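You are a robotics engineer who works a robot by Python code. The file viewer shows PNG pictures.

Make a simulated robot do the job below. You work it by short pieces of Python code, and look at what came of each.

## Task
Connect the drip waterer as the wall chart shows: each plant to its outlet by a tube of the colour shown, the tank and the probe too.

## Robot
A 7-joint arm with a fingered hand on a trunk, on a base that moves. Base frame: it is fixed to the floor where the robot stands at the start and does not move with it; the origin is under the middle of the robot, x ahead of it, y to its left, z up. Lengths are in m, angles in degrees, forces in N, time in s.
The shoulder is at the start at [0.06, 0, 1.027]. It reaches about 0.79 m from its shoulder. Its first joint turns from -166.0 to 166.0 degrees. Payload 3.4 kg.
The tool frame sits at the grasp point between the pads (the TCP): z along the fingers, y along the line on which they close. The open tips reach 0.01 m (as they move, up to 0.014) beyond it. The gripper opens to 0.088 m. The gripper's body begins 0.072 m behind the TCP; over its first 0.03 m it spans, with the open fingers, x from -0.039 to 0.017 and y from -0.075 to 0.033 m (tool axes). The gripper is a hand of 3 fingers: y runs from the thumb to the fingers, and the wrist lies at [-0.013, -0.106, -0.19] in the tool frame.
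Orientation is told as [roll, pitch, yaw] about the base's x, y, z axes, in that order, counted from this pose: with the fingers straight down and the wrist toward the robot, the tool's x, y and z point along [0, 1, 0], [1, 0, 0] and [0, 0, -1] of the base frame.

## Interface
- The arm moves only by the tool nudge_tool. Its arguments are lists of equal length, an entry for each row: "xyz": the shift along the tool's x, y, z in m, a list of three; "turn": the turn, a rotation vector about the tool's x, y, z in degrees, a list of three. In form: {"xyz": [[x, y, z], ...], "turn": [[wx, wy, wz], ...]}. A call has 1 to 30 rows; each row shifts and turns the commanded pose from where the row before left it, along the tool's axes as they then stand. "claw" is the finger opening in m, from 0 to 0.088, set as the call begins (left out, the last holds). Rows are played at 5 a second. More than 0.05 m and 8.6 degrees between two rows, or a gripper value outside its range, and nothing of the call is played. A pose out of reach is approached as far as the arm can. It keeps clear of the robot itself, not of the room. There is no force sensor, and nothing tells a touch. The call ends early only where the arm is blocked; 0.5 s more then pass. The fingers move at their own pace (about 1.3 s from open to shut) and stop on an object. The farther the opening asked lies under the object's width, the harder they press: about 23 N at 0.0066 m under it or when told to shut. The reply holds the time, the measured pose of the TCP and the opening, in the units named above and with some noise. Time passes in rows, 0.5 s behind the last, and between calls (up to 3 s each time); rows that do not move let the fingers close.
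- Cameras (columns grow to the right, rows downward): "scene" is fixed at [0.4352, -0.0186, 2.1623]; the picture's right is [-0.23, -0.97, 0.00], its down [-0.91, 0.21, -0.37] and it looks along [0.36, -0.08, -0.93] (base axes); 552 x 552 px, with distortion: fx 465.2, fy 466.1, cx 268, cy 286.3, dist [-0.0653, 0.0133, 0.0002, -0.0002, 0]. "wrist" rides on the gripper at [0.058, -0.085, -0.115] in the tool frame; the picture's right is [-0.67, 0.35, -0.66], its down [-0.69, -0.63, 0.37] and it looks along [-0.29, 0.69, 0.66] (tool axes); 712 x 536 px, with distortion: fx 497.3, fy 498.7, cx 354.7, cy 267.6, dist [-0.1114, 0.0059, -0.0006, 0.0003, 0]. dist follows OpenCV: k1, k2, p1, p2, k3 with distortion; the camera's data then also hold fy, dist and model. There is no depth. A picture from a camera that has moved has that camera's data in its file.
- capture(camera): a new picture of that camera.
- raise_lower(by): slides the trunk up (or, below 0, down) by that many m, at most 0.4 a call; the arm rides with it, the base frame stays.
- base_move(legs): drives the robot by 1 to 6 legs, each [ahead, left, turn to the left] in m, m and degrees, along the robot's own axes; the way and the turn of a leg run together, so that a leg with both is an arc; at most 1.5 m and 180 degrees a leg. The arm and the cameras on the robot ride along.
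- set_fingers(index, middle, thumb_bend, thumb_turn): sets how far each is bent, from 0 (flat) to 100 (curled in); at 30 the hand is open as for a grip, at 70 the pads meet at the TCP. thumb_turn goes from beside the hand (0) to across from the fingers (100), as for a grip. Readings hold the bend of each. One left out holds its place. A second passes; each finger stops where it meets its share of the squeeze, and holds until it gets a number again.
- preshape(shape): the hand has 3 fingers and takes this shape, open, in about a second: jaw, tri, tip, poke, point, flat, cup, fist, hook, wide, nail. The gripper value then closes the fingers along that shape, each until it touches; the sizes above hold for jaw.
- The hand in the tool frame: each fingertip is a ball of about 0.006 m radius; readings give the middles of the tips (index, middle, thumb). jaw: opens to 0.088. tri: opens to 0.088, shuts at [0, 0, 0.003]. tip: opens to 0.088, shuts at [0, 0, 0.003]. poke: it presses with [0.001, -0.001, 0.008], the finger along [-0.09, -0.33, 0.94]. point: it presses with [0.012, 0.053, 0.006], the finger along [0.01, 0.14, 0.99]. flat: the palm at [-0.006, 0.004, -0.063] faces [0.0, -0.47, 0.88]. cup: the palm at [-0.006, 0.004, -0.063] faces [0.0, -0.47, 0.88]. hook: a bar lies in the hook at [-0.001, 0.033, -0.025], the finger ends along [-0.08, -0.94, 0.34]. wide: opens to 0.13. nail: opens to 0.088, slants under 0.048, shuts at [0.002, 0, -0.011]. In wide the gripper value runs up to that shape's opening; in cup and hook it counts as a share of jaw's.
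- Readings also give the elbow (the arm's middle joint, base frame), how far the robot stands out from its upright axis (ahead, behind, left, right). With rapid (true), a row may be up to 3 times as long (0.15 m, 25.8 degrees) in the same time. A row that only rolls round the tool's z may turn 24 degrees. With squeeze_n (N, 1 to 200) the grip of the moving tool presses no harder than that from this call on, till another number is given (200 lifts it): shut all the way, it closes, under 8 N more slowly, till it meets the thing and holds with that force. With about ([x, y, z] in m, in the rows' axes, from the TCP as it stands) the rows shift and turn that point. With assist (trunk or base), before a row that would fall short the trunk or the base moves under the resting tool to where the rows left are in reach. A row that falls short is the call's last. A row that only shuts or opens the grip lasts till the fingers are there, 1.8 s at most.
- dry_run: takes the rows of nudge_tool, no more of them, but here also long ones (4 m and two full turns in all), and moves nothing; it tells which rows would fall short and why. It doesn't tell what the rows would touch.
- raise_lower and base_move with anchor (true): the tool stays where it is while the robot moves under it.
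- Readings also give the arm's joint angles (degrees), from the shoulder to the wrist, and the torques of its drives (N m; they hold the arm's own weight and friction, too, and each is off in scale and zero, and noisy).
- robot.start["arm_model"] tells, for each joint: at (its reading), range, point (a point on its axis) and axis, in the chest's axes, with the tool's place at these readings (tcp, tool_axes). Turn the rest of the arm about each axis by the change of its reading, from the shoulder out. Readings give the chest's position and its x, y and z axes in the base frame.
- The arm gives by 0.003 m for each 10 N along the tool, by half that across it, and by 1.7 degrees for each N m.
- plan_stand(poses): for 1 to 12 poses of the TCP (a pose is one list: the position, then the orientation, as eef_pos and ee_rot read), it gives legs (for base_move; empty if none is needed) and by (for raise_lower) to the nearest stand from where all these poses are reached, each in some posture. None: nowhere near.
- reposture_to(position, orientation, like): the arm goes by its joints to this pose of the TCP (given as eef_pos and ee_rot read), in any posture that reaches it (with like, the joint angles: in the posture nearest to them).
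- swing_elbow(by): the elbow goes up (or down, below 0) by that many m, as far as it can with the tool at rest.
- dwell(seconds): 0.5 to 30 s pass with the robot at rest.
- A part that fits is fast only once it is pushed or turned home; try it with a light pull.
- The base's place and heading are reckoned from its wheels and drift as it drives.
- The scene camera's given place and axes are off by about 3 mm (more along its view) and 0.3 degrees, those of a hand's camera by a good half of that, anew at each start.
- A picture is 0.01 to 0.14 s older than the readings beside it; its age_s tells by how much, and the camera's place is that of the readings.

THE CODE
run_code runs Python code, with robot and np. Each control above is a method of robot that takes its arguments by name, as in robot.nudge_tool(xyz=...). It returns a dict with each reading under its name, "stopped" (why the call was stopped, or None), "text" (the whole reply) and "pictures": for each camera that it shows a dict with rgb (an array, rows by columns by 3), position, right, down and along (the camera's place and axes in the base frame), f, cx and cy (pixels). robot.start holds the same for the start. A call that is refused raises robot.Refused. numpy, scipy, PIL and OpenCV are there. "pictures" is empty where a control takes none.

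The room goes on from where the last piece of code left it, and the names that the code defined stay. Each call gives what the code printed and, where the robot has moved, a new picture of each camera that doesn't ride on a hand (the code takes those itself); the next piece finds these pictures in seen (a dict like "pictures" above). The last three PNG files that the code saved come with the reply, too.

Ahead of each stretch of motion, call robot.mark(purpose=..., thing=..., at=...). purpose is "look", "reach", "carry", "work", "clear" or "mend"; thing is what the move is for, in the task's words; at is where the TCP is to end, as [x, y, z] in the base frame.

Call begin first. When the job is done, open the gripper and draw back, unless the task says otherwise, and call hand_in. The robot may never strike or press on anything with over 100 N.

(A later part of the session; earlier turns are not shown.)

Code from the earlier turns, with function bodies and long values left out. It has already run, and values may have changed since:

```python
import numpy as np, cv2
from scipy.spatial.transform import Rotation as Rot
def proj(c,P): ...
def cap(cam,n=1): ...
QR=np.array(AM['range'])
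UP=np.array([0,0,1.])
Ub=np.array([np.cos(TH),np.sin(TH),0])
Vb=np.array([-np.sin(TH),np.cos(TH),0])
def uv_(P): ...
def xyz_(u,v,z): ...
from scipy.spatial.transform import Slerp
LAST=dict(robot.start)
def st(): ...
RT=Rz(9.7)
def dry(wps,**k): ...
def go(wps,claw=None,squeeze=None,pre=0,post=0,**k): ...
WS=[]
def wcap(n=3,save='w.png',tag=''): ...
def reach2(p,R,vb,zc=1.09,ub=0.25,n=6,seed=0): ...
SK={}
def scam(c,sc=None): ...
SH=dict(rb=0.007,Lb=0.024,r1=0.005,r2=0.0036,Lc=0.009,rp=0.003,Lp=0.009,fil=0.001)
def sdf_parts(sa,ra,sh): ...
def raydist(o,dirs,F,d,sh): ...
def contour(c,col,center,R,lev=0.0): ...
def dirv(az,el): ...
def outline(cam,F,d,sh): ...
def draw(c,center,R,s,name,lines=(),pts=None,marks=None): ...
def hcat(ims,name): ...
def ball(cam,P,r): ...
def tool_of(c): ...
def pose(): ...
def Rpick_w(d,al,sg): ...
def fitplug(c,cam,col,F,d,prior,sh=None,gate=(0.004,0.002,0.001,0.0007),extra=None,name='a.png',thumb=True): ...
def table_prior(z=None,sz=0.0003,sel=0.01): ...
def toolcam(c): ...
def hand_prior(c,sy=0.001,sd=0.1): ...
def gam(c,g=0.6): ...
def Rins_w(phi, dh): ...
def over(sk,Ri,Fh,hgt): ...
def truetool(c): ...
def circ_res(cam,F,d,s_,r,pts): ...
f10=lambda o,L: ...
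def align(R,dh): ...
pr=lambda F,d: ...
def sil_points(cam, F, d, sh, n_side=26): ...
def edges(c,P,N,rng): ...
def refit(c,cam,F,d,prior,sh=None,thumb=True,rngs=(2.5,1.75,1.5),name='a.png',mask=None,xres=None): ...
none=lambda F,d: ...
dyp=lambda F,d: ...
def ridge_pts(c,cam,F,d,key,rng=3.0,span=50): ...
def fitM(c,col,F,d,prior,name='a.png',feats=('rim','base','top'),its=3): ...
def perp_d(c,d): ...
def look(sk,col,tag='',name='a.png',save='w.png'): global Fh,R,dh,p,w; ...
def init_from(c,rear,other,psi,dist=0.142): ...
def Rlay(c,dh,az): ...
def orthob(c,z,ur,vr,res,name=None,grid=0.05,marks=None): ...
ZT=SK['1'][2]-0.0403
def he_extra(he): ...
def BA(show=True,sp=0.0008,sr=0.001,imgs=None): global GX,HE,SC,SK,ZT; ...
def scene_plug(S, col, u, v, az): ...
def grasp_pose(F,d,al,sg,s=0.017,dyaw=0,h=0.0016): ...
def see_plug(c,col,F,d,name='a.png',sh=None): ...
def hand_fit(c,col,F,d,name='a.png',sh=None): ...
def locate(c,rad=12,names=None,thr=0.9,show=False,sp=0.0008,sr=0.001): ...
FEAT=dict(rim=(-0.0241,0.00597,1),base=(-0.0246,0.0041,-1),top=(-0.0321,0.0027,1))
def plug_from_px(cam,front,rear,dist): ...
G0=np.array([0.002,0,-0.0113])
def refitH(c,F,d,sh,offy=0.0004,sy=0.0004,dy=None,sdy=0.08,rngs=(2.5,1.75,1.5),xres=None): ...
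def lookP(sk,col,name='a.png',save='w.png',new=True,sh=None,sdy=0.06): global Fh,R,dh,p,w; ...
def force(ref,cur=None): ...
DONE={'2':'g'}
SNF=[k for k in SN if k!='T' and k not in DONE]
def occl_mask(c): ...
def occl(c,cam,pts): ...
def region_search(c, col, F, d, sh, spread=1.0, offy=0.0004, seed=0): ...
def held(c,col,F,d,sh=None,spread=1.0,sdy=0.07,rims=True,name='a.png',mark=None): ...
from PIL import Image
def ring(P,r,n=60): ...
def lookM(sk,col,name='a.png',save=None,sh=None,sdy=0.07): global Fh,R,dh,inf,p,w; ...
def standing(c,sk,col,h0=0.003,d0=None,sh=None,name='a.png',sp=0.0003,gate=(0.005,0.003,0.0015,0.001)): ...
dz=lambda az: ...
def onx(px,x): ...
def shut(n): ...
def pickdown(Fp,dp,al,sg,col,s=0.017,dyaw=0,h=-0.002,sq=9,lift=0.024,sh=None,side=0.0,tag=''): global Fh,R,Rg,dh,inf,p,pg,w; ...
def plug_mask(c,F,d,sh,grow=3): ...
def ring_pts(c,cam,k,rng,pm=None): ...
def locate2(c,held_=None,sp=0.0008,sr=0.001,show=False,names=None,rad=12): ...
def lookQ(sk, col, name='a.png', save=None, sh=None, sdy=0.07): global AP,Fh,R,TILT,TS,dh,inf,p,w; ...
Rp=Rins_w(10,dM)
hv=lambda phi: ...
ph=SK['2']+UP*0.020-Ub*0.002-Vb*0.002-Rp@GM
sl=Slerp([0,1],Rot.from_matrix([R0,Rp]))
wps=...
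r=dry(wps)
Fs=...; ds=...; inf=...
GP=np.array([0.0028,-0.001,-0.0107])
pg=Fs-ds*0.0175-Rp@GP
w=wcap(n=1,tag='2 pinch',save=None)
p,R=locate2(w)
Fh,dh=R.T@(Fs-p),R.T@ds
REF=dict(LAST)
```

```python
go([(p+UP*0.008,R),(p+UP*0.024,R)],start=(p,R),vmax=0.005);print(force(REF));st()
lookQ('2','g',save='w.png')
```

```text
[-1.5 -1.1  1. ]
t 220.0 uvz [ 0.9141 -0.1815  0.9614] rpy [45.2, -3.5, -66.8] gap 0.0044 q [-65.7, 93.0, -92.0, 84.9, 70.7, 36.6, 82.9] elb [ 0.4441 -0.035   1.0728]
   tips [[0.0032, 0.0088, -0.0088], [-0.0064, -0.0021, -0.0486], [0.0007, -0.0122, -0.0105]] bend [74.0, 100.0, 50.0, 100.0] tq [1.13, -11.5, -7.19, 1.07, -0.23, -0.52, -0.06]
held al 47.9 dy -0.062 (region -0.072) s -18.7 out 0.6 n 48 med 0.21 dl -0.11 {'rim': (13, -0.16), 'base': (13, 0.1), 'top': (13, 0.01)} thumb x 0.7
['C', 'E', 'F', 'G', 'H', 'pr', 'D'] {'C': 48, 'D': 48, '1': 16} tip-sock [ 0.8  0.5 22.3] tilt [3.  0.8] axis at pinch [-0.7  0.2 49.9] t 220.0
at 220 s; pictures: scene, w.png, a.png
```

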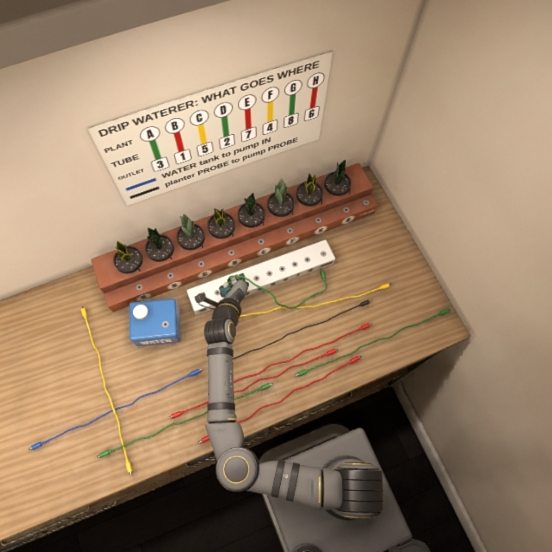

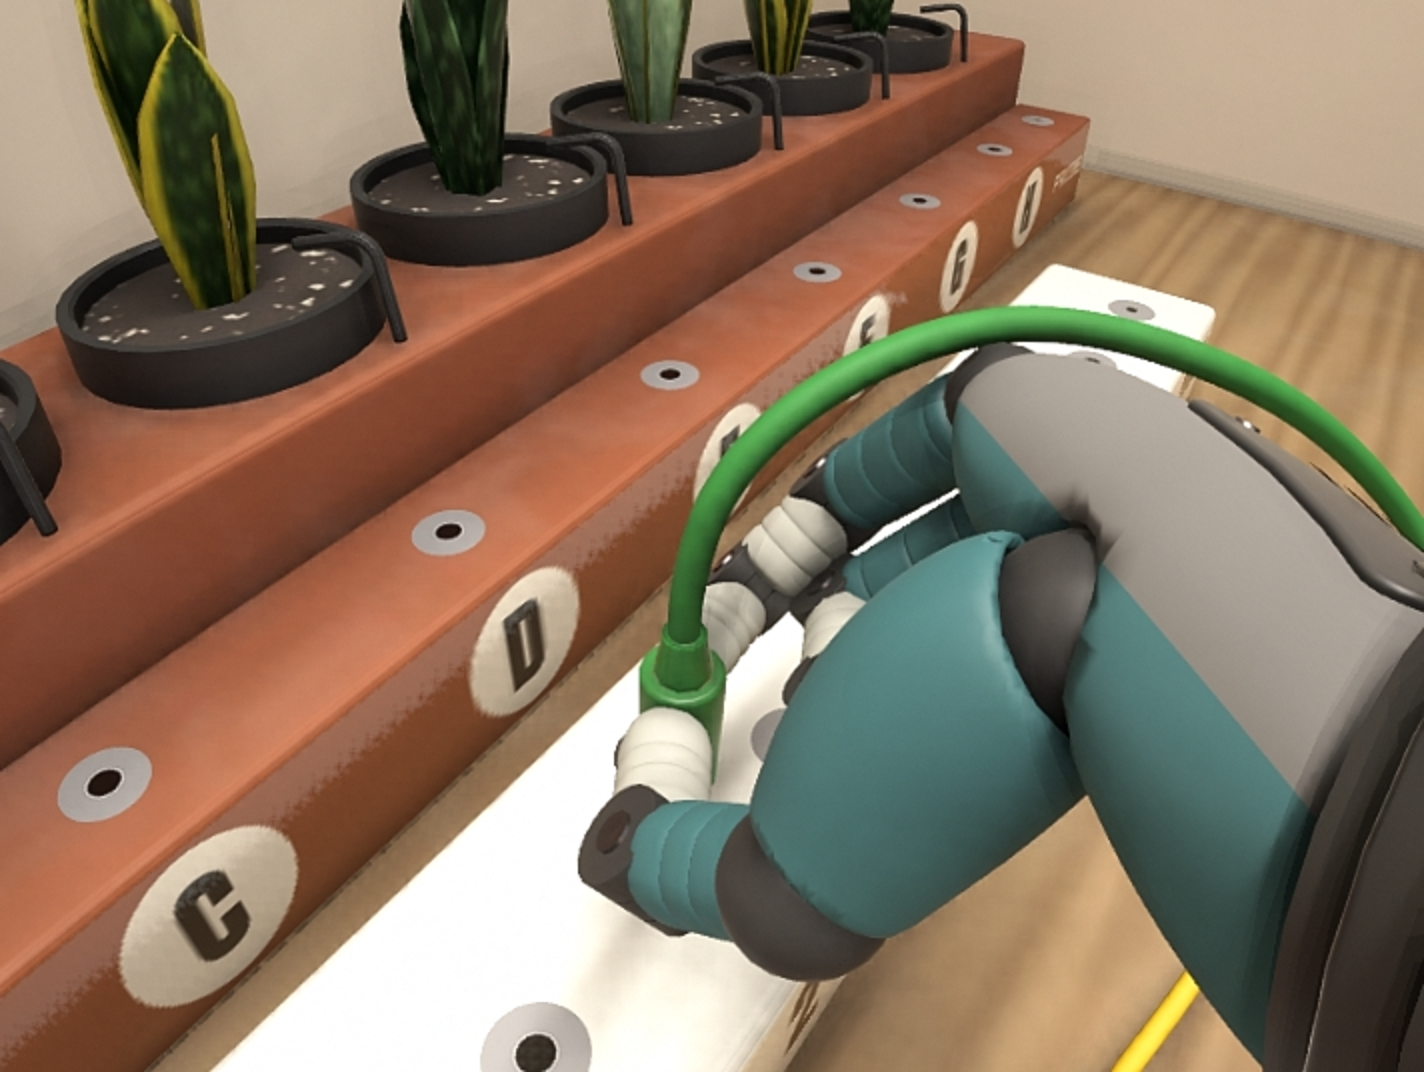

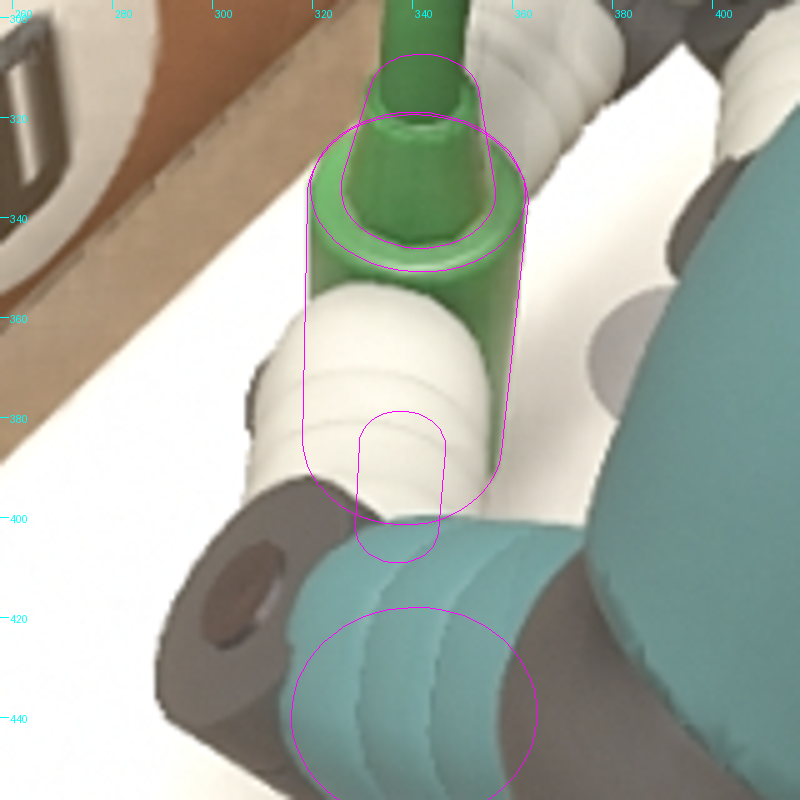

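```python
SNF.append('2');DONE.pop('2',None)
def refine(c,F,d,sh,extra=None,sy=0.0008,sdy=0.1,rims=True):
    tc=toolcam(c);dy=d[1];pts={}
    for it in range(2):
        if d[0]<0 and rims:
            pts={k:ridge_pts(c,tc,F,d,k,2.0) for k in FEAT};pts={k:v[~occl(c,tc,v)] for k,v in pts.items() if len(v)>5}
        def xres(FF,dd):
            out=[np.zeros(0)]
            if pts:
                r=np.concatenate([circ_res(tc,FF,dd,FEAT[k][0],FEAT[k][1],pts[k])*2.4e3/0.5 for k in pts]);out.append(0.45*np.sign(r)*np.sqrt(2.25*np.log1p((r/1.5)**2)))
            if extra: out.append(extra(FF,dd))
            return np.concatenate(out)
        F,d,inf=refitH(c,F,d,sh,dy=dy,sdy=sdy,sy=sy,rngs=(1.75,),xres=xres)
    return F,d,inf
def inhole(sk,sh=None,rims=True):
    # the last picture again, with the pin tied to the hole: gap, lean, and the shift that sets the plug upright
    global GAP,FIX,LEAN
    sh=sh or SH;P=R.T@(SK[sk]-UP*0.002-p);up=R.T@UP;E2=R.T@np.c_[Ub,Vb]
    ex=lambda F,d:((F+d*(((P-F)@up)/(d@up))-P)@E2)/0.0003
    F,d,i2=refine(w,Fh,dh,sh,ex,rims=rims);GAP=(p+R@F-SK[sk])[2];LEAN=-np.degrees(uv_(R@d)[:2])
    lev=GAP-inf['s']+0.003;FIX=-(Ub*LEAN[0]+Vb*LEAN[1])*np.pi/180*lev
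    print('   in hole: gap %.1f lean'%(GAP*1e3),np.round(LEAN,1),'fix',np.round(uv_(FIX)[:2]*1e3,1),i2)
Ri=Rins_w(22,dh);pi=over('D',Ri,Fh,0.009+0.003)
wps=[(pi+UP*0.016-Ub*0.03+Vb*0.01,Ri),(pi+UP*0.006,Ri),(pi,Ri)]
r=dry(wps,start=(p,R),vmax=0.025)
if 'every row' in r['text']:
    go(wps,start=(p,R),vmax=0.025,post=1);st();lookQ('D','g',save='w.png');REF=dict(LAST)
```

```text
7 rows: every row is in reach
fingertips at the last pose, as now bent (base frame): [[1.038, -0.056, 0.961], [1.003, -0.066, 0.983], [1.023, -0.041, 0.96]]
t 225.4 uvz [ 1.0139 -0.2216  0.9512] rpy [41.9, -3.5, -54.3] gap 0.0044 q [-37.6, 88.6, -86.1, 53.6, 74.3, 32.4, 68.1] elb [ 0.5328 -0.1279  1.0877]
   tips [[0.002, 0.0092, -0.0088], [-0.0064, -0.0021, -0.0486], [0.0007, -0.0122, -0.0105]] bend [74.0, 100.0, 50.0, 100.0] tq [1.55, -13.43, -5.84, -0.02, -0.15, -0.53, 0.0]
held al 48.1 dy -0.070 (region -0.084) s -18.9 out 1.0 n 52 med 0.21 dl 0.02 {'rim': (13, -0.08), 'base': (13, 0.06), 'top': (13, 0.03)} thumb x 0.7
['G', 'H'] {} tip-sock [-0.3 -0.3  1.1] tilt [-0.2  0.4] axis at pinch [-0.2 -0.5 29. ] t 225.4
at 226 s; pictures: scene, w.png, a.png
```

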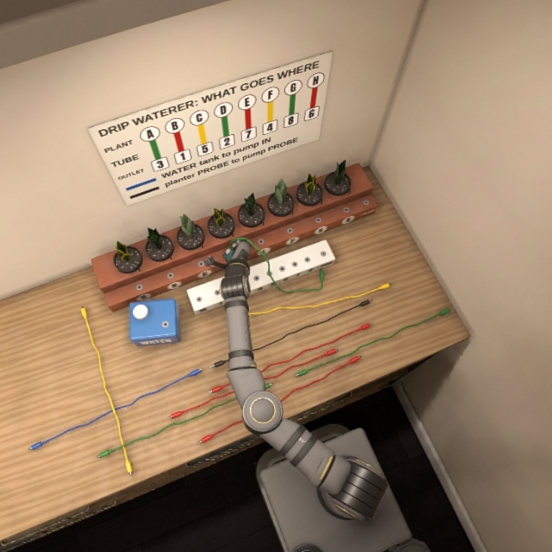

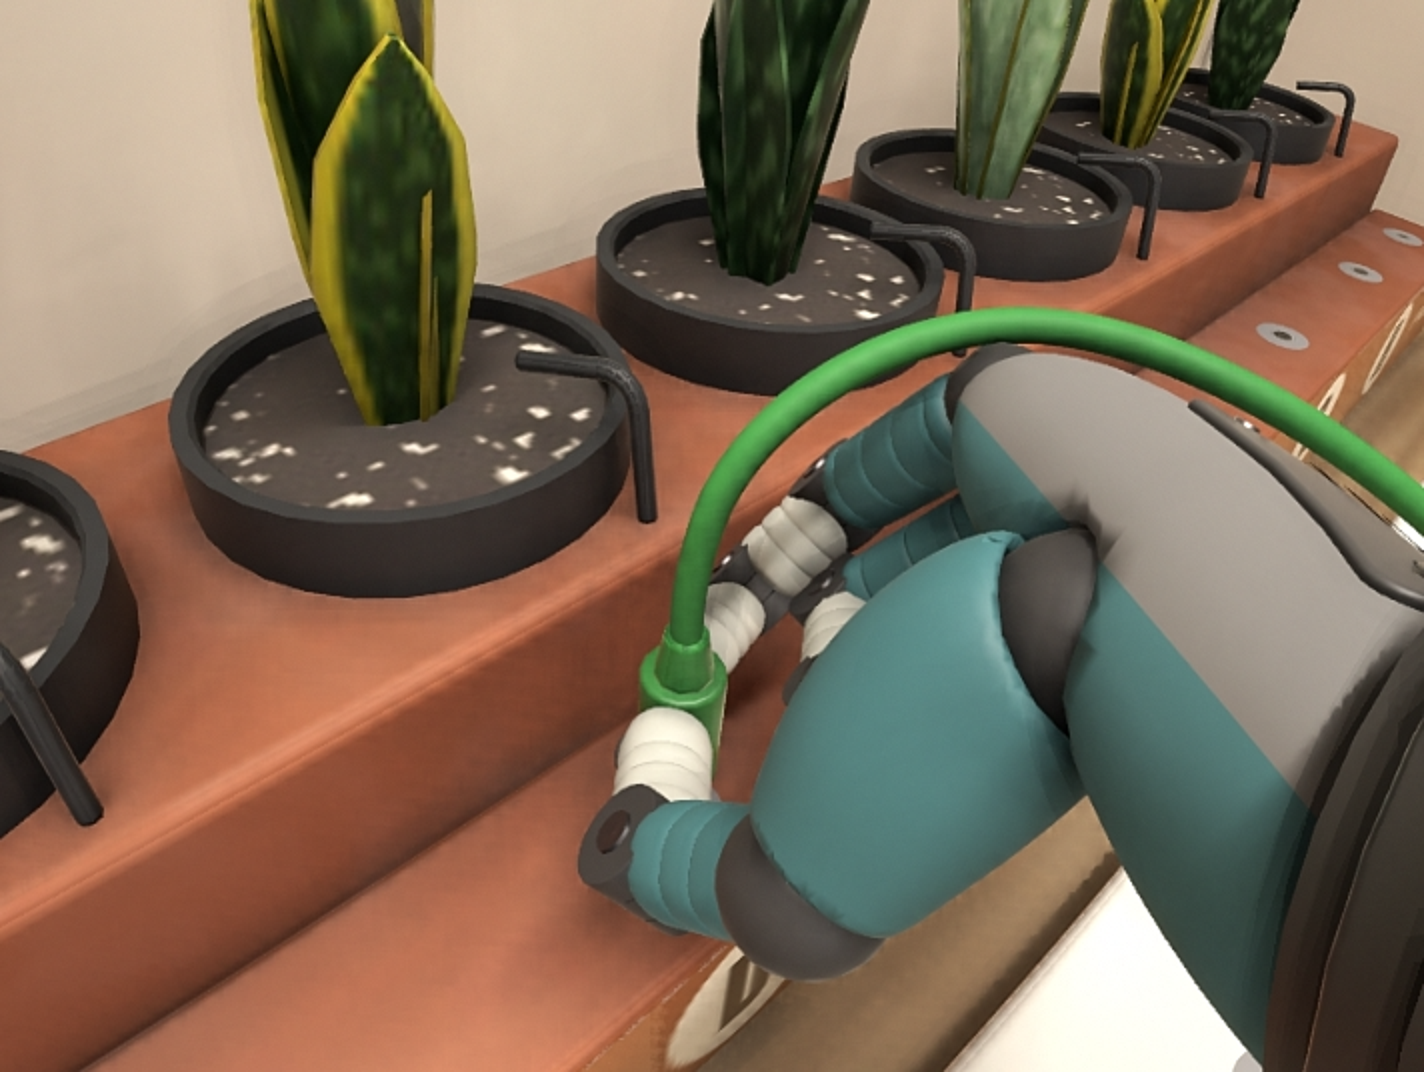

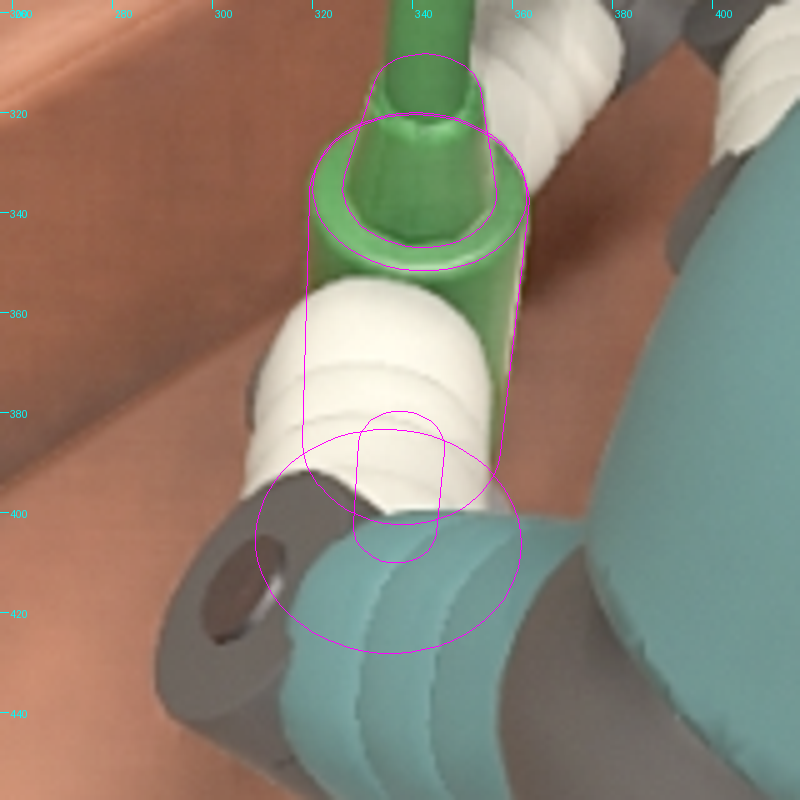

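```python
robot.mark(purpose='work',thing='green tube plug into plant D',at=list(map(float,over('D',Ri,Fh,0))))
def enter(sk,col,depth=0.0035,sh=None):
    sh=sh or SH;Ri=align(R,dh) if np.abs(TILT).max()>1.5 else R
    pi=over(sk,Ri,Fh,sh['Lp']);z0=max(TS[2],0)
    go([(pi+UP*min(z0,0.0007),Ri),(pi-UP*depth,Ri)],start=(p,R),vmax=0.004,post=0);print('force',force(REF));lookQ(sk,col,sh=sh);inhole(sk,sh)
enter('D','g')
```

```text
force [ 2.4 -1.  -2.6]
held al 46.5 dy -0.083 (region -0.085) s -18.4 out 1.2 n 52 med 0.16 dl 0.01 {'rim': (13, -0.08), 'base': (13, 0.08), 'top': (13, 0.03)} thumb x 0.7
['G', 'H'] {} tip-sock [-0.7 -0.4 -1.9] tilt [-2.1  0.4] axis at pinch [ 0.3 -0.6 25.5] t 226.5
   in hole: gap 6.7 lean [ 2.  -0.6] fix [-1.   0.3] {'n': 59, 'med': 0.26, 'dl': np.float64(0.03)}
at 227 s; pictures: scene, a.png
```

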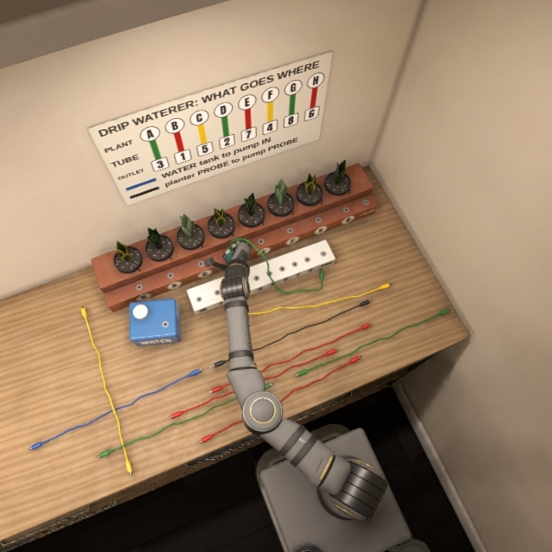

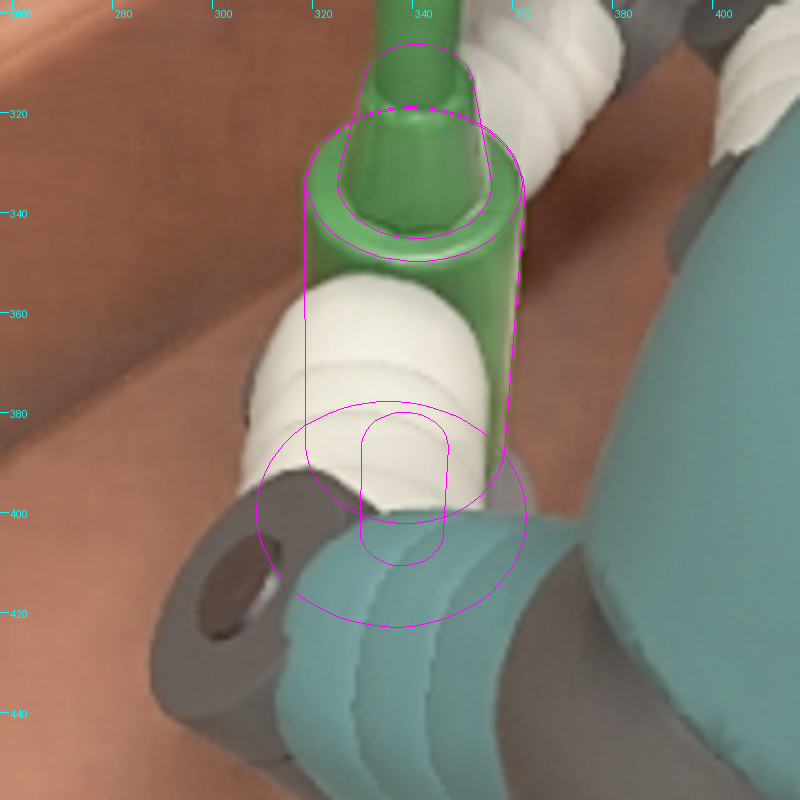

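```python
def push(sk,col,dz_,lat,sh=None,sq=22,v=0.006):
    lat=np.array(lat,float);go([(p+lat*0.7-UP*dz_*0.3,R),(p+lat-UP*dz_,R)],start=(p,R),vmax=v,squeeze=sq);print('force',force(REF));lookQ(sk,col,sh=sh);inhole(sk,sh)
push('D','g',0.015,-Ub*0.0017+Vb*0.0009)
```

```text
force [  0.7   0.7 -11.6]
held al 49.0 dy -0.056 (region -0.142) s -18.2 out 1.5 n 46 med 0.20 dl -0.04 {'rim': (9, -0.14), 'base': (13, 0.02), 'top': (13, 0.04)} thumb x 2.8
['G', 'H'] {} tip-sock [-0.9  0.1 -9.6] tilt [1.2 0. ] axis at pinch [-1.4  0.1 17.6] t 227.8
   in hole: gap -1.3 lean [-1.8 -0.3] fix [0.6 0.1] {'n': 49, 'med': 0.27, 'dl': np.float64(-0.01)}
at 228 s; pictures: scene, a.png
```

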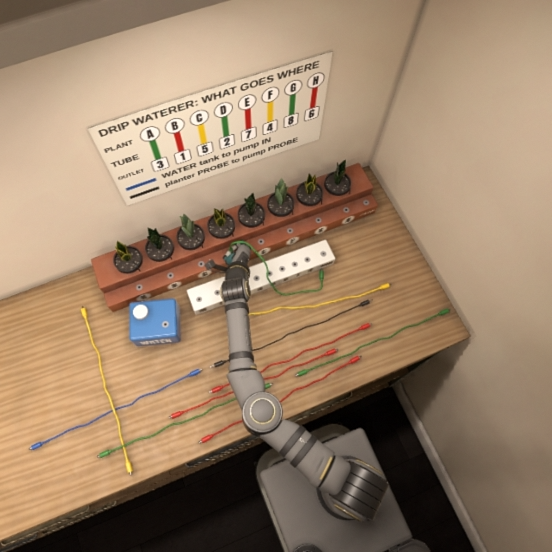

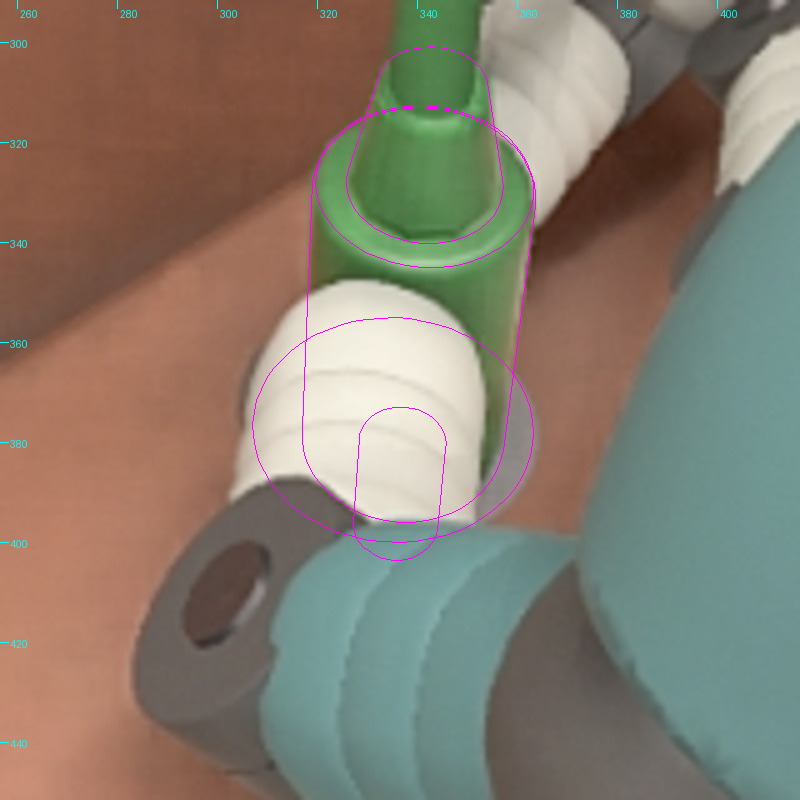

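```python
def pull(sk,col,dz_=0.0105,sh=None):
    go([(p+UP*dz_,R)],start=(p,R),vmax=0.008);print('pull',force(REF));lookQ(sk,col,sh=sh,name='b.png');inhole(sk,sh)
pull('D','g')
if GAP<0.0012:
    h=hv(22);wps=[(p-h*0.02+UP*0.001,R),(p-h*0.07+UP*0.025,R)]
    robot.mark(purpose='clear',thing='green tube plug in plant D',at=list(map(float,wps[-1][0])))
    go(wps,start=(p,R),claw=0.023,pre=2,vmax=0.025);st();DONE['D']='g';SNF.remove('D')
    w=wcap(n=1,tag='D clear');p,R=locate2(w,show=True);standing(w,'D','g',h0=0.0)
```

```text
pull [1.5 0.5 7. ]
held al 47.7 dy -0.059 (region -0.079) s -17.5 out 0.9 n 50 med 0.24 dl -0.06 {'rim': (13, -0.12), 'base': (13, 0.07), 'top': (13, 0.0)} thumb x 1.2
['G', 'H'] {} tip-sock [-1.1  0.4 -9. ] tilt [-0.5 -0.3] axis at pinch [-0.9  0.5 17.6] t 228.9
   in hole: gap -0.9 lean [0.4 0.3] fix [-0.1 -0.1] {'n': 53, 'med': 0.24, 'dl': np.float64(-0.01)}
t 231.6 uvz [ 0.9479 -0.2474  0.9673] rpy [41.8, -3.5, -54.2] gap 0.0242 q [-51.3, 77.5, -78.9, 83.4, 87.9, 25.1, 39.2] elb [ 0.4931 -0.0787  1.1345]
   tips [[0.0019, 0.0186, -0.0107], [-0.0067, -0.0033, -0.0399], [0.002, -0.0191, -0.0121]] bend [70.0, 93.0, 50.0, 100.0] tq [1.35, -11.62, -7.05, -0.95, 0.01, -0.55, 0.03]
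de [ 0.21 -0.83 -0.35  0.42  0.14 -0.28] sd [0.28 0.17 0.29] bias 0.05 ['E', 'G', 'H'] {'D': (34, 0.05), 'E': (47, 0.07)}
standing: gap 0.0 tilt [2.2 4.4] rear [-0.9 -2.3 24.2] 92 0.19 [0.42 0.08 0.42 0.86 0.32]
at 232 s; pictures: scene, b.png, w.png, a.png
```

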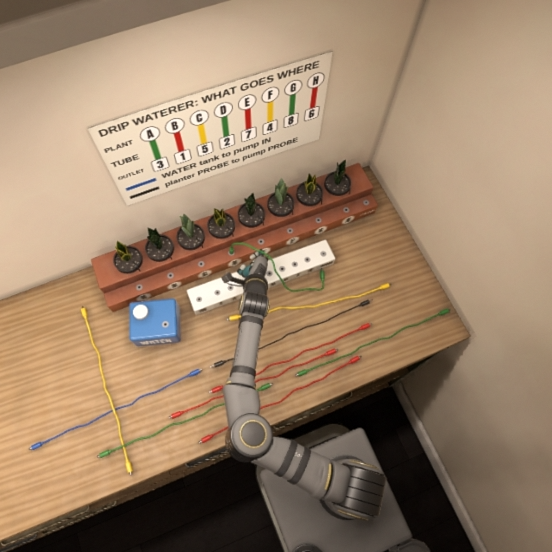

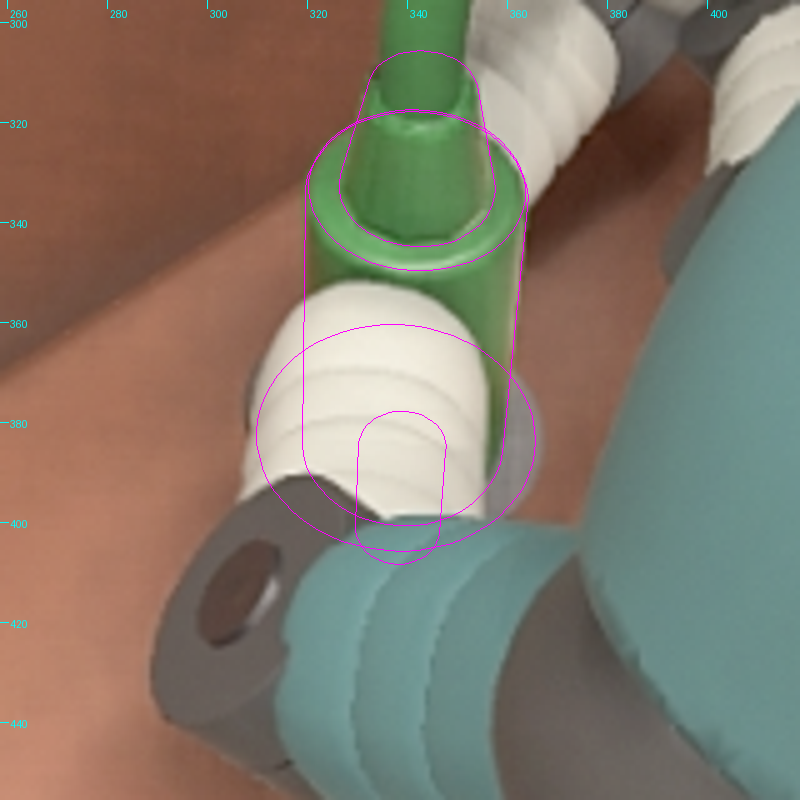

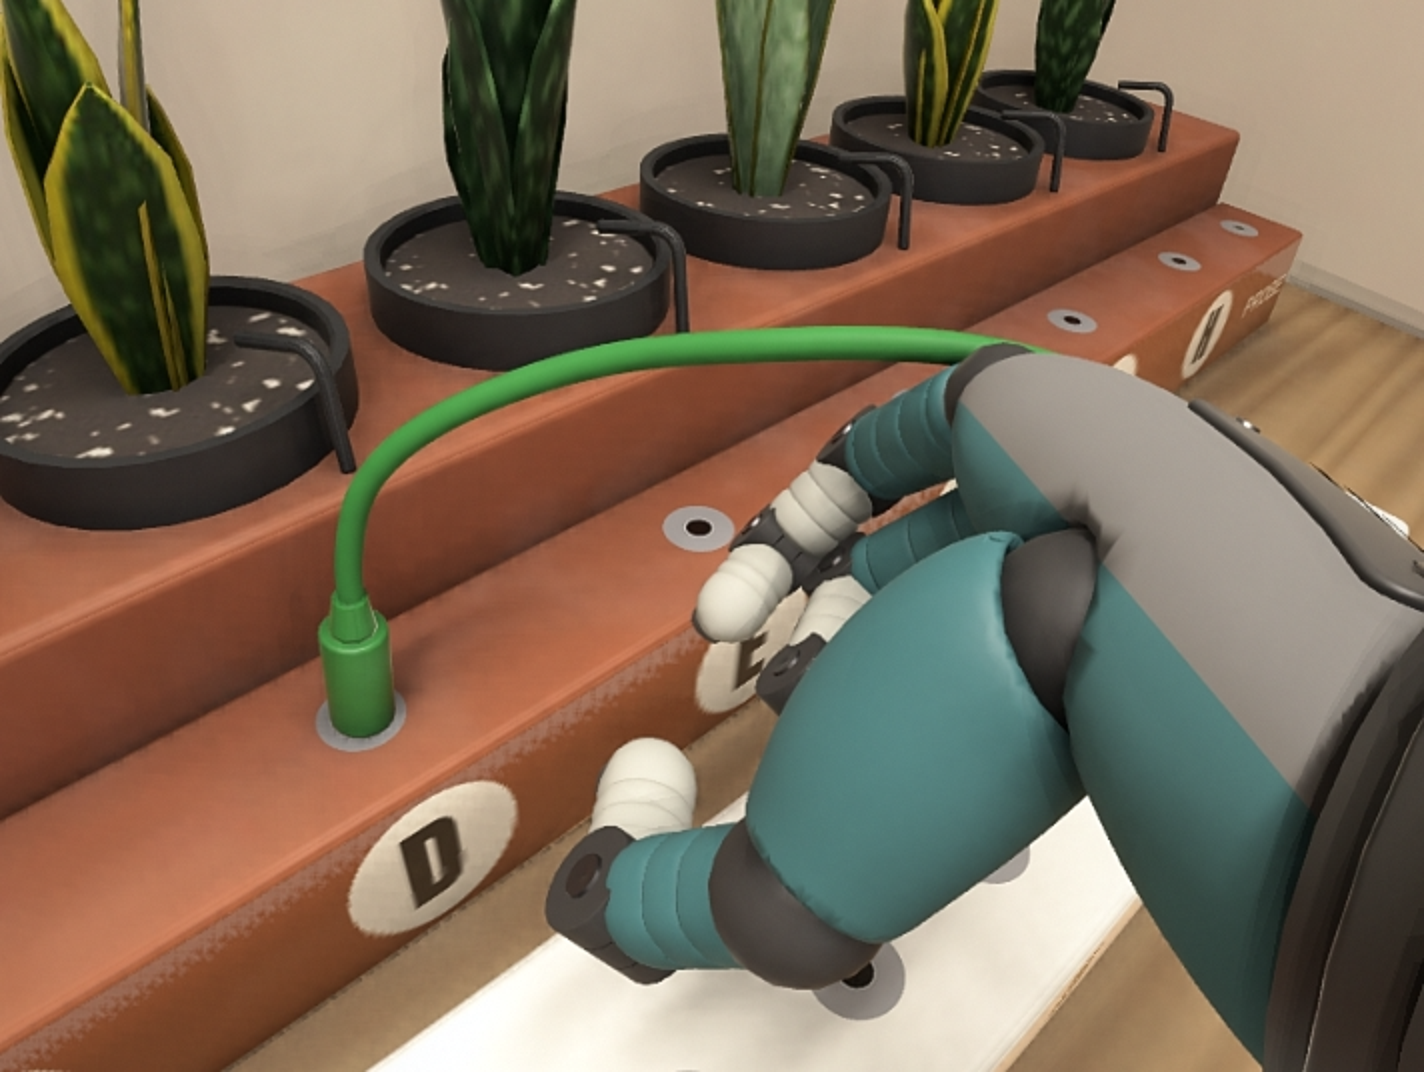

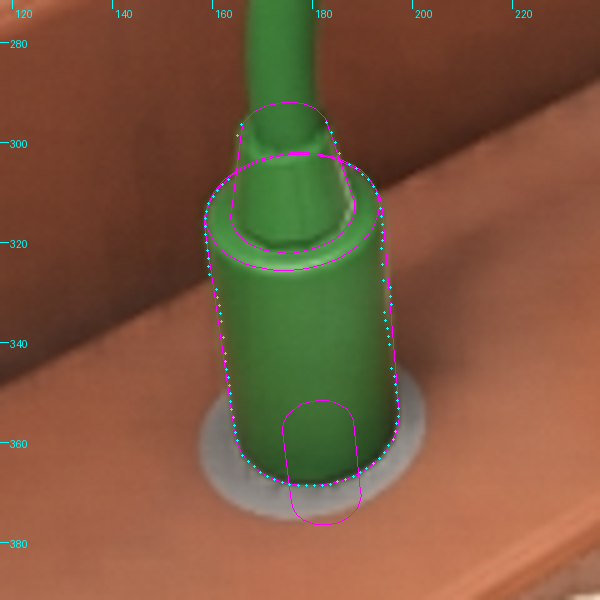

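```python
for i,c in enumerate(WS):
    if i>=55: print(i,c.get('tag'),end='; ')
idx=[36,37,39,42]+[i for i,c in enumerate(WS) if i>60 and c.get('tag') in('G3R lifted','D Q')][:2]
print(idx)
W=Image.new('RGB',(1500,1000))
for j,i in enumerate(idx):
    c=WS[i];tc=toolcam(c);cs=[]
    for t in (c['tips'][0],c['tips'][2]):
        v=t-tc['position'];v/=np.linalg.norm(v);a=np.cross(v,[1,0,0]);a/=np.linalg.norm(a);b=np.cross(v,a);an=np.linspace(0,6.284,50)
        cs.append(proj(tc,t+0.006*(np.outer(np.cos(an),a)+np.outer(np.sin(an),b))))
    W.paste(draw(gam(c,0.7),(340,345),62,4,None,cs),((j%3)*500,(j//3)*500))
W.save('a.png')
```

```text
55 D neck; 56 D neck; 57 D rel2; 58 D pinch2; 59 D M; 60 D M; 61 D M; 62 D M; 63 D clear; 64 shed; 65 seek; 66 G3R hoverP; 67 G3R lifted; 68 toD; 69 D P; 70 D Q; 71 D Q; 72 leash; 73 leash down; 74 2 hoverM; 75 leash down2; 76 free?; 77 2 hoverM; 78 2 pinch; 79 2 Q; 80 2 Q; 81 2 Q; 82 D Q; 83 D Q; 84 D Q; 85 D Q; 86 D clear; [36, 37, 39, 42, 67, 70]
at 232 s; pictures: a.png
```

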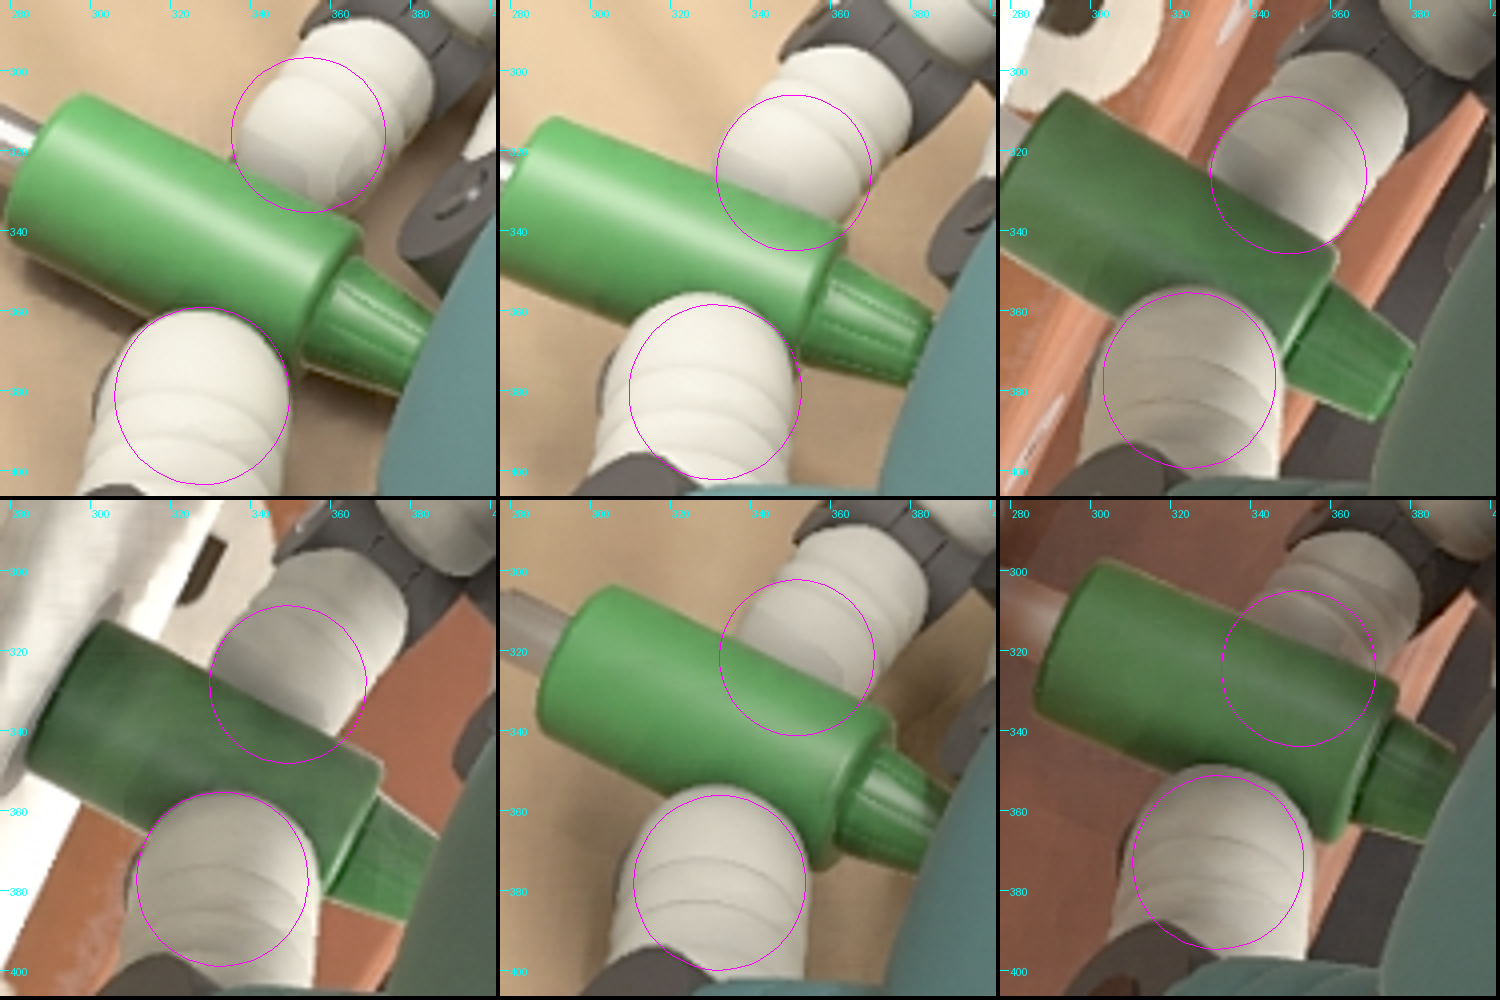

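```python
print(QR.tolist())
def Bp(p,R): return uv_(p),RT.T@R
def ins_pose(sk,phi,sg,al=None):
    a=np.radians(al or (45 if sg<0 else 34));d=np.array([sg*np.cos(a),0,np.sin(a)]);Ri=Rins_w(phi,d);return SK[sk]+UP*0.018-Ri@G0,Ri
def pick_pose(u,v,az,sg): return grasp_pose(xyz_(u,v,ZT+0.0064)+dz(az)*0.0124,dz(az),44 if sg<0 else 37,sg)
ops={'Y1far M':pick_pose(1.015,0.236,0,-1),'Y1far P':pick_pose(1.015,0.236,0,1),'Y1near P':pick_pose(0.56,0.236,180,1),'Y1near M':pick_pose(0.56,0.236,180,-1),
'C M20':ins_pose('C',20,-1),'C P-30':ins_pose('C',-30,1),'B M25':ins_pose('B',25,-1),'B P-30':ins_pose('B',-30,1),'A M28':ins_pose('A',28,-1),
'G1R M':pick_pose(0.618,-0.172,-90,-1),'R2R M':pick_pose(0.634,-0.378,-90,-1),'R2L P':pick_pose(0.64,0.08,90,1),'R2L M':pick_pose(0.64,0.08,90,-1),'R1L P':pick_pose(0.662,-0.043,90,1),'R3L P':pick_pose(0.553,0.027,95,1),
'G1L P':pick_pose(0.617,0.287,90,1),'G1L M':pick_pose(0.617,0.287,90,-1),'bR M':pick_pose(0.727,-0.004,-90,-1),'bL P':pick_pose(0.702,0.452,90,1),'bL M':pick_pose(0.702,0.452,90,-1),
'T P-30':ins_pose('T',-30,1),'T M30':ins_pose('T',30,-1),'IN M45':ins_pose('IN',45,-1),'1 M45':ins_pose('1',45,-1),'2 M45':ins_pose('2',45,-1),'3 M45':ins_pose('3',45,-1),'3 P30':ins_pose('3',30,1),'G3 M':pick_pose(0.856,-0.46,-5,-1)}
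import time
for k,(pp,RR) in ops.items():
    s_=''
    for vb in (0.05,-0.03,-0.1,-0.18,-0.257):
        r=reach2(*Bp(pp,RR),vb,zc=1.087,ub=0.25,n=4);s_+=' | %5s'%(r[0][0] if r else '-')
        if vb==-0.03: q_=r[0][1] if r else ''
    print('%-9s'%k,s_,q_)
```

```text
[[-164.0, 164.0], [-84.0, 118.0], [-147.0, 147.0], [2.0, 147.0], [-164.0, 164.0], [-115.0, 115.0], [-172.0, 172.0]]
Y1far M    |     - |     - |     - |     - |     - 
Y1far P    |     - |     - |     - |     - |     - 
Y1near P   |    37 |    44 |    53 |    52 |    49 [19, 59, 52, 103, 7, 50, -60]
Y1near M   |    15 |     4 |     - |     - |     - [-48, 63, -6, 62, 2, 110, 118]
C M20      |    47 |    54 |    50 |    43 |    36 [-7, 63, -23, 57, -28, 13, 116]
C P-30     |    37 |    51 |    52 |    58 |    55 [23, 64, 20, 56, -112, -15, 16]
B M25      |    56 |    53 |    46 |    39 |     - [-19, 63, -28, 60, -25, 13, 119]
B P-30     |    52 |    55 |    58 |    53 |    38 [20, 63, 32, 63, -49, -1, -51]
A M28      |    55 |    47 |    39 |     - |     - [-27, 66, -29, 55, -27, 20, 125]
G1R M      |     0 |     - |     - |     2 |    13 
R2R M      |    36 |    20 |     9 |     1 |     - [68, 32, 22, 126, 3, -31, -73]
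R2L P      |     4 |     0 |     1 |     8 |    19 [86, 82, 73, 147, -135, 31, 97]
R2L M      |    20 |    24 |    24 |    22 |    24 [-10, 47, -13, 95, 40, 91, 142]
R1L P      |    23 |    12 |     6 |     4 |     8 [5, 29, -24, 134, -79, -56, 78]
R3L P      |     - |     - |     - |     - |     - 
G1L P      |     1 |    12 |    24 |    41 |    61 [31, 83, 75, 135, -149, 61, 138]
G1L M      |    23 |    26 |    27 |    25 |     - [22, 91, 81, 87, -34, 70, -145]
bR M       |    20 |    27 |    35 |    50 |    46 [-11, 34, 15, 120, -96, 56, 88]
bL P       |    42 |    60 |    55 |     - |     - [-57, 51, -7, 87, 48, -9, 17]
bL M       |    10 |     - |     - |     - |     - 
T P-30     |    36 |    35 |    38 |    46 |    57 [6, 29, 12, 112, -12, -23, -65]
T M30      |    35 |    37 |    42 |    42 |    38 [-50, 39, -47, 109, 39, -7, 58]
IN M45     |    53 |    51 |    49 |    51 |    57 [-6, 44, -21, 95, -45, -21, 110]
1 M45      |    61 |    55 |    50 |    49 |    52 [5, 45, -16, 91, -57, -22, 115]
2 M45      |    64 |    51 |    52 |    49 |    50 [12, 47, -14, 87, -66, -24, 120]
3 M45      |    59 |    61 |    56 |    50 |    48 [22, 49, -6, 82, 103, 23, -55]
3 P30      |     - |     - |     - |    14 |    22 
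G3 M       |     - |     - |     - |    27 |    34
at 232 s; pictures: none, as the robot has not moved
```

```python
S=scam(cap('scene',6));orthob(S,0.885,(0.55,1.05),(-0.76,0.0),0.0006,'a.png')
Fp,dp=scene_plug(S,'y',0.831,-0.165,83)
pg,Rg=grasp_pose(Fp,dp,37,+1,s=0.017,dyaw=-6,h=0.0003)
p0,R0=pose();print(np.degrees(Rot.from_matrix(R0.T@Rg).magnitude()))
pF,RF=ins_pose('F',-25,1)
sl=Slerp([0,1],Rot.from_matrix([R0,Rg]))
w1=[(xyz_(0.87,-0.25,1.0),sl(0.2).as_matrix()),(xyz_(0.82,-0.19,0.975),sl(0.85).as_matrix()),(pg+UP*0.035,Rg)]
dry(w1+[(pg,Rg)])
s2=Slerp([0,1],Rot.from_matrix([Rg,RF]))
dry(w1+[(pg,Rg),(xyz_(0.83,-0.22,0.99),s2(0.3).as_matrix()),(xyz_(0.93,-0.38,1.03),RF),(pF,RF)])
```

```text
plug [ 0.8316 -0.1651  0.8862] az 78
46.10777525227205
11 rows: every row is in reach
fingertips at the last pose, as now bent (base frame): [[0.865, -0.029, 0.886], [0.841, -0.05, 0.904], [0.828, -0.024, 0.887]]
29 rows: every row is in reach
fingertips at the last pose, as now bent (base frame): [[1.069, -0.217, 0.947], [1.045, -0.232, 0.971], [1.058, -0.252, 0.948]]
at 232 s; pictures: scene, a.png
```

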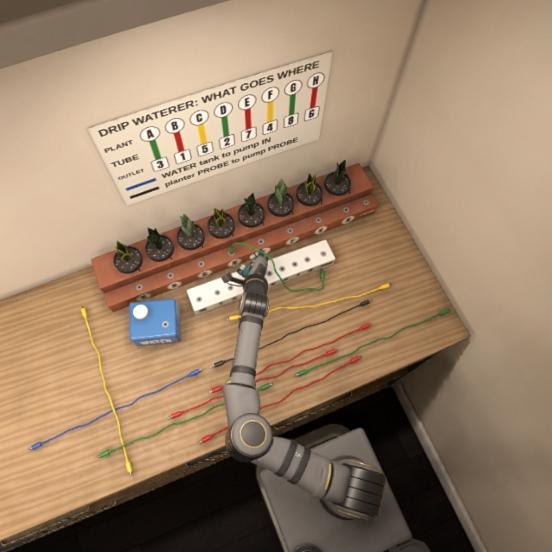

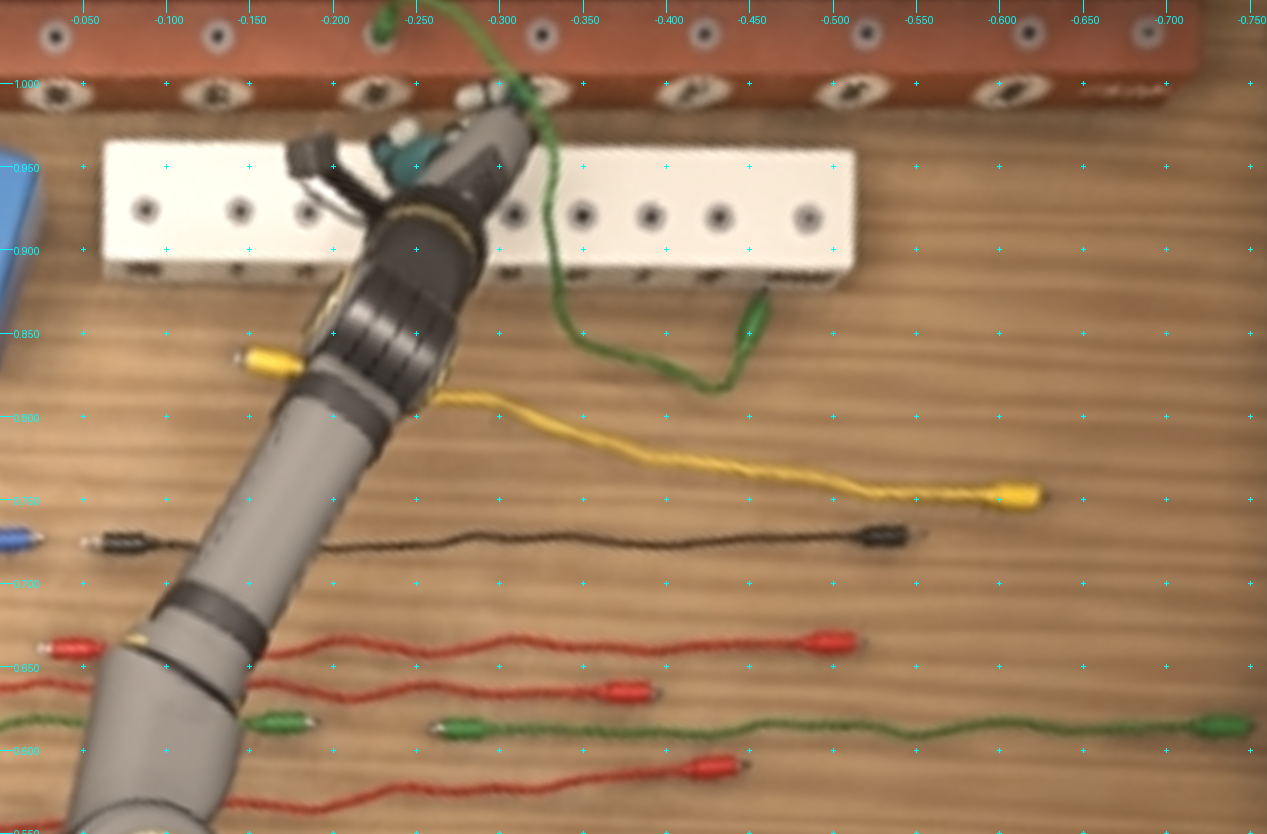

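```python
pg,Rg=grasp_pose(Fp,dp,37,+1,s=0.017,dyaw=-3,h=0.0003);pg=pg-Rg[:,1]*0.002
w1=[(xyz_(0.885,-0.245,0.985),sl(0.12).as_matrix()),(xyz_(0.825,-0.19,0.965),sl(0.85).as_matrix()),(pg+UP*0.035-Ub*0.004,Rg)]
robot.mark(purpose='reach',thing='yellow tube plug',at=list(map(float,pg)))
go(w1,post=1);st()
w=wcap(n=2,tag='Y2L hover');p,R=locate2(w,show=True)
Fp,dp=see_plug(w,'y',Fp,dp)
```

```text
t 234.0 uvz [ 0.8268 -0.1625  0.9111] rpy [37.3, 0.1, -5.2] gap 0.0241 q [-57.4, 72.5, -73.8, 109.2, 133.1, 63.0, -43.5] elb [ 0.4705 -0.0637  1.1582]
   tips [[0.0019, 0.0186, -0.0107], [-0.0067, -0.0033, -0.0399], [0.002, -0.0191, -0.0121]] bend [70.0, 93.0, 50.0, 100.0] tq [1.69, -9.21, -5.92, -1.21, 0.61, 0.21, -0.09]
de [-0.42 -0.05  1.16  0.6  -0.04 -0.78] sd [0.15 0.19 0.19] bias -0.16 ['B', 'C', 'E', 'IN', '1', '2'] {'IN': (43, 0.15), '1': (45, 0.11), '2': (48, 0.08), '5': (25, 0.09)}
seen [ 0.8327 -0.1611  0.8864] az 80.8 el -0.3 moved [0.5 4.  0.1] h 6.6 72 0.1
at 234 s; pictures: scene, w.png, a.png
```

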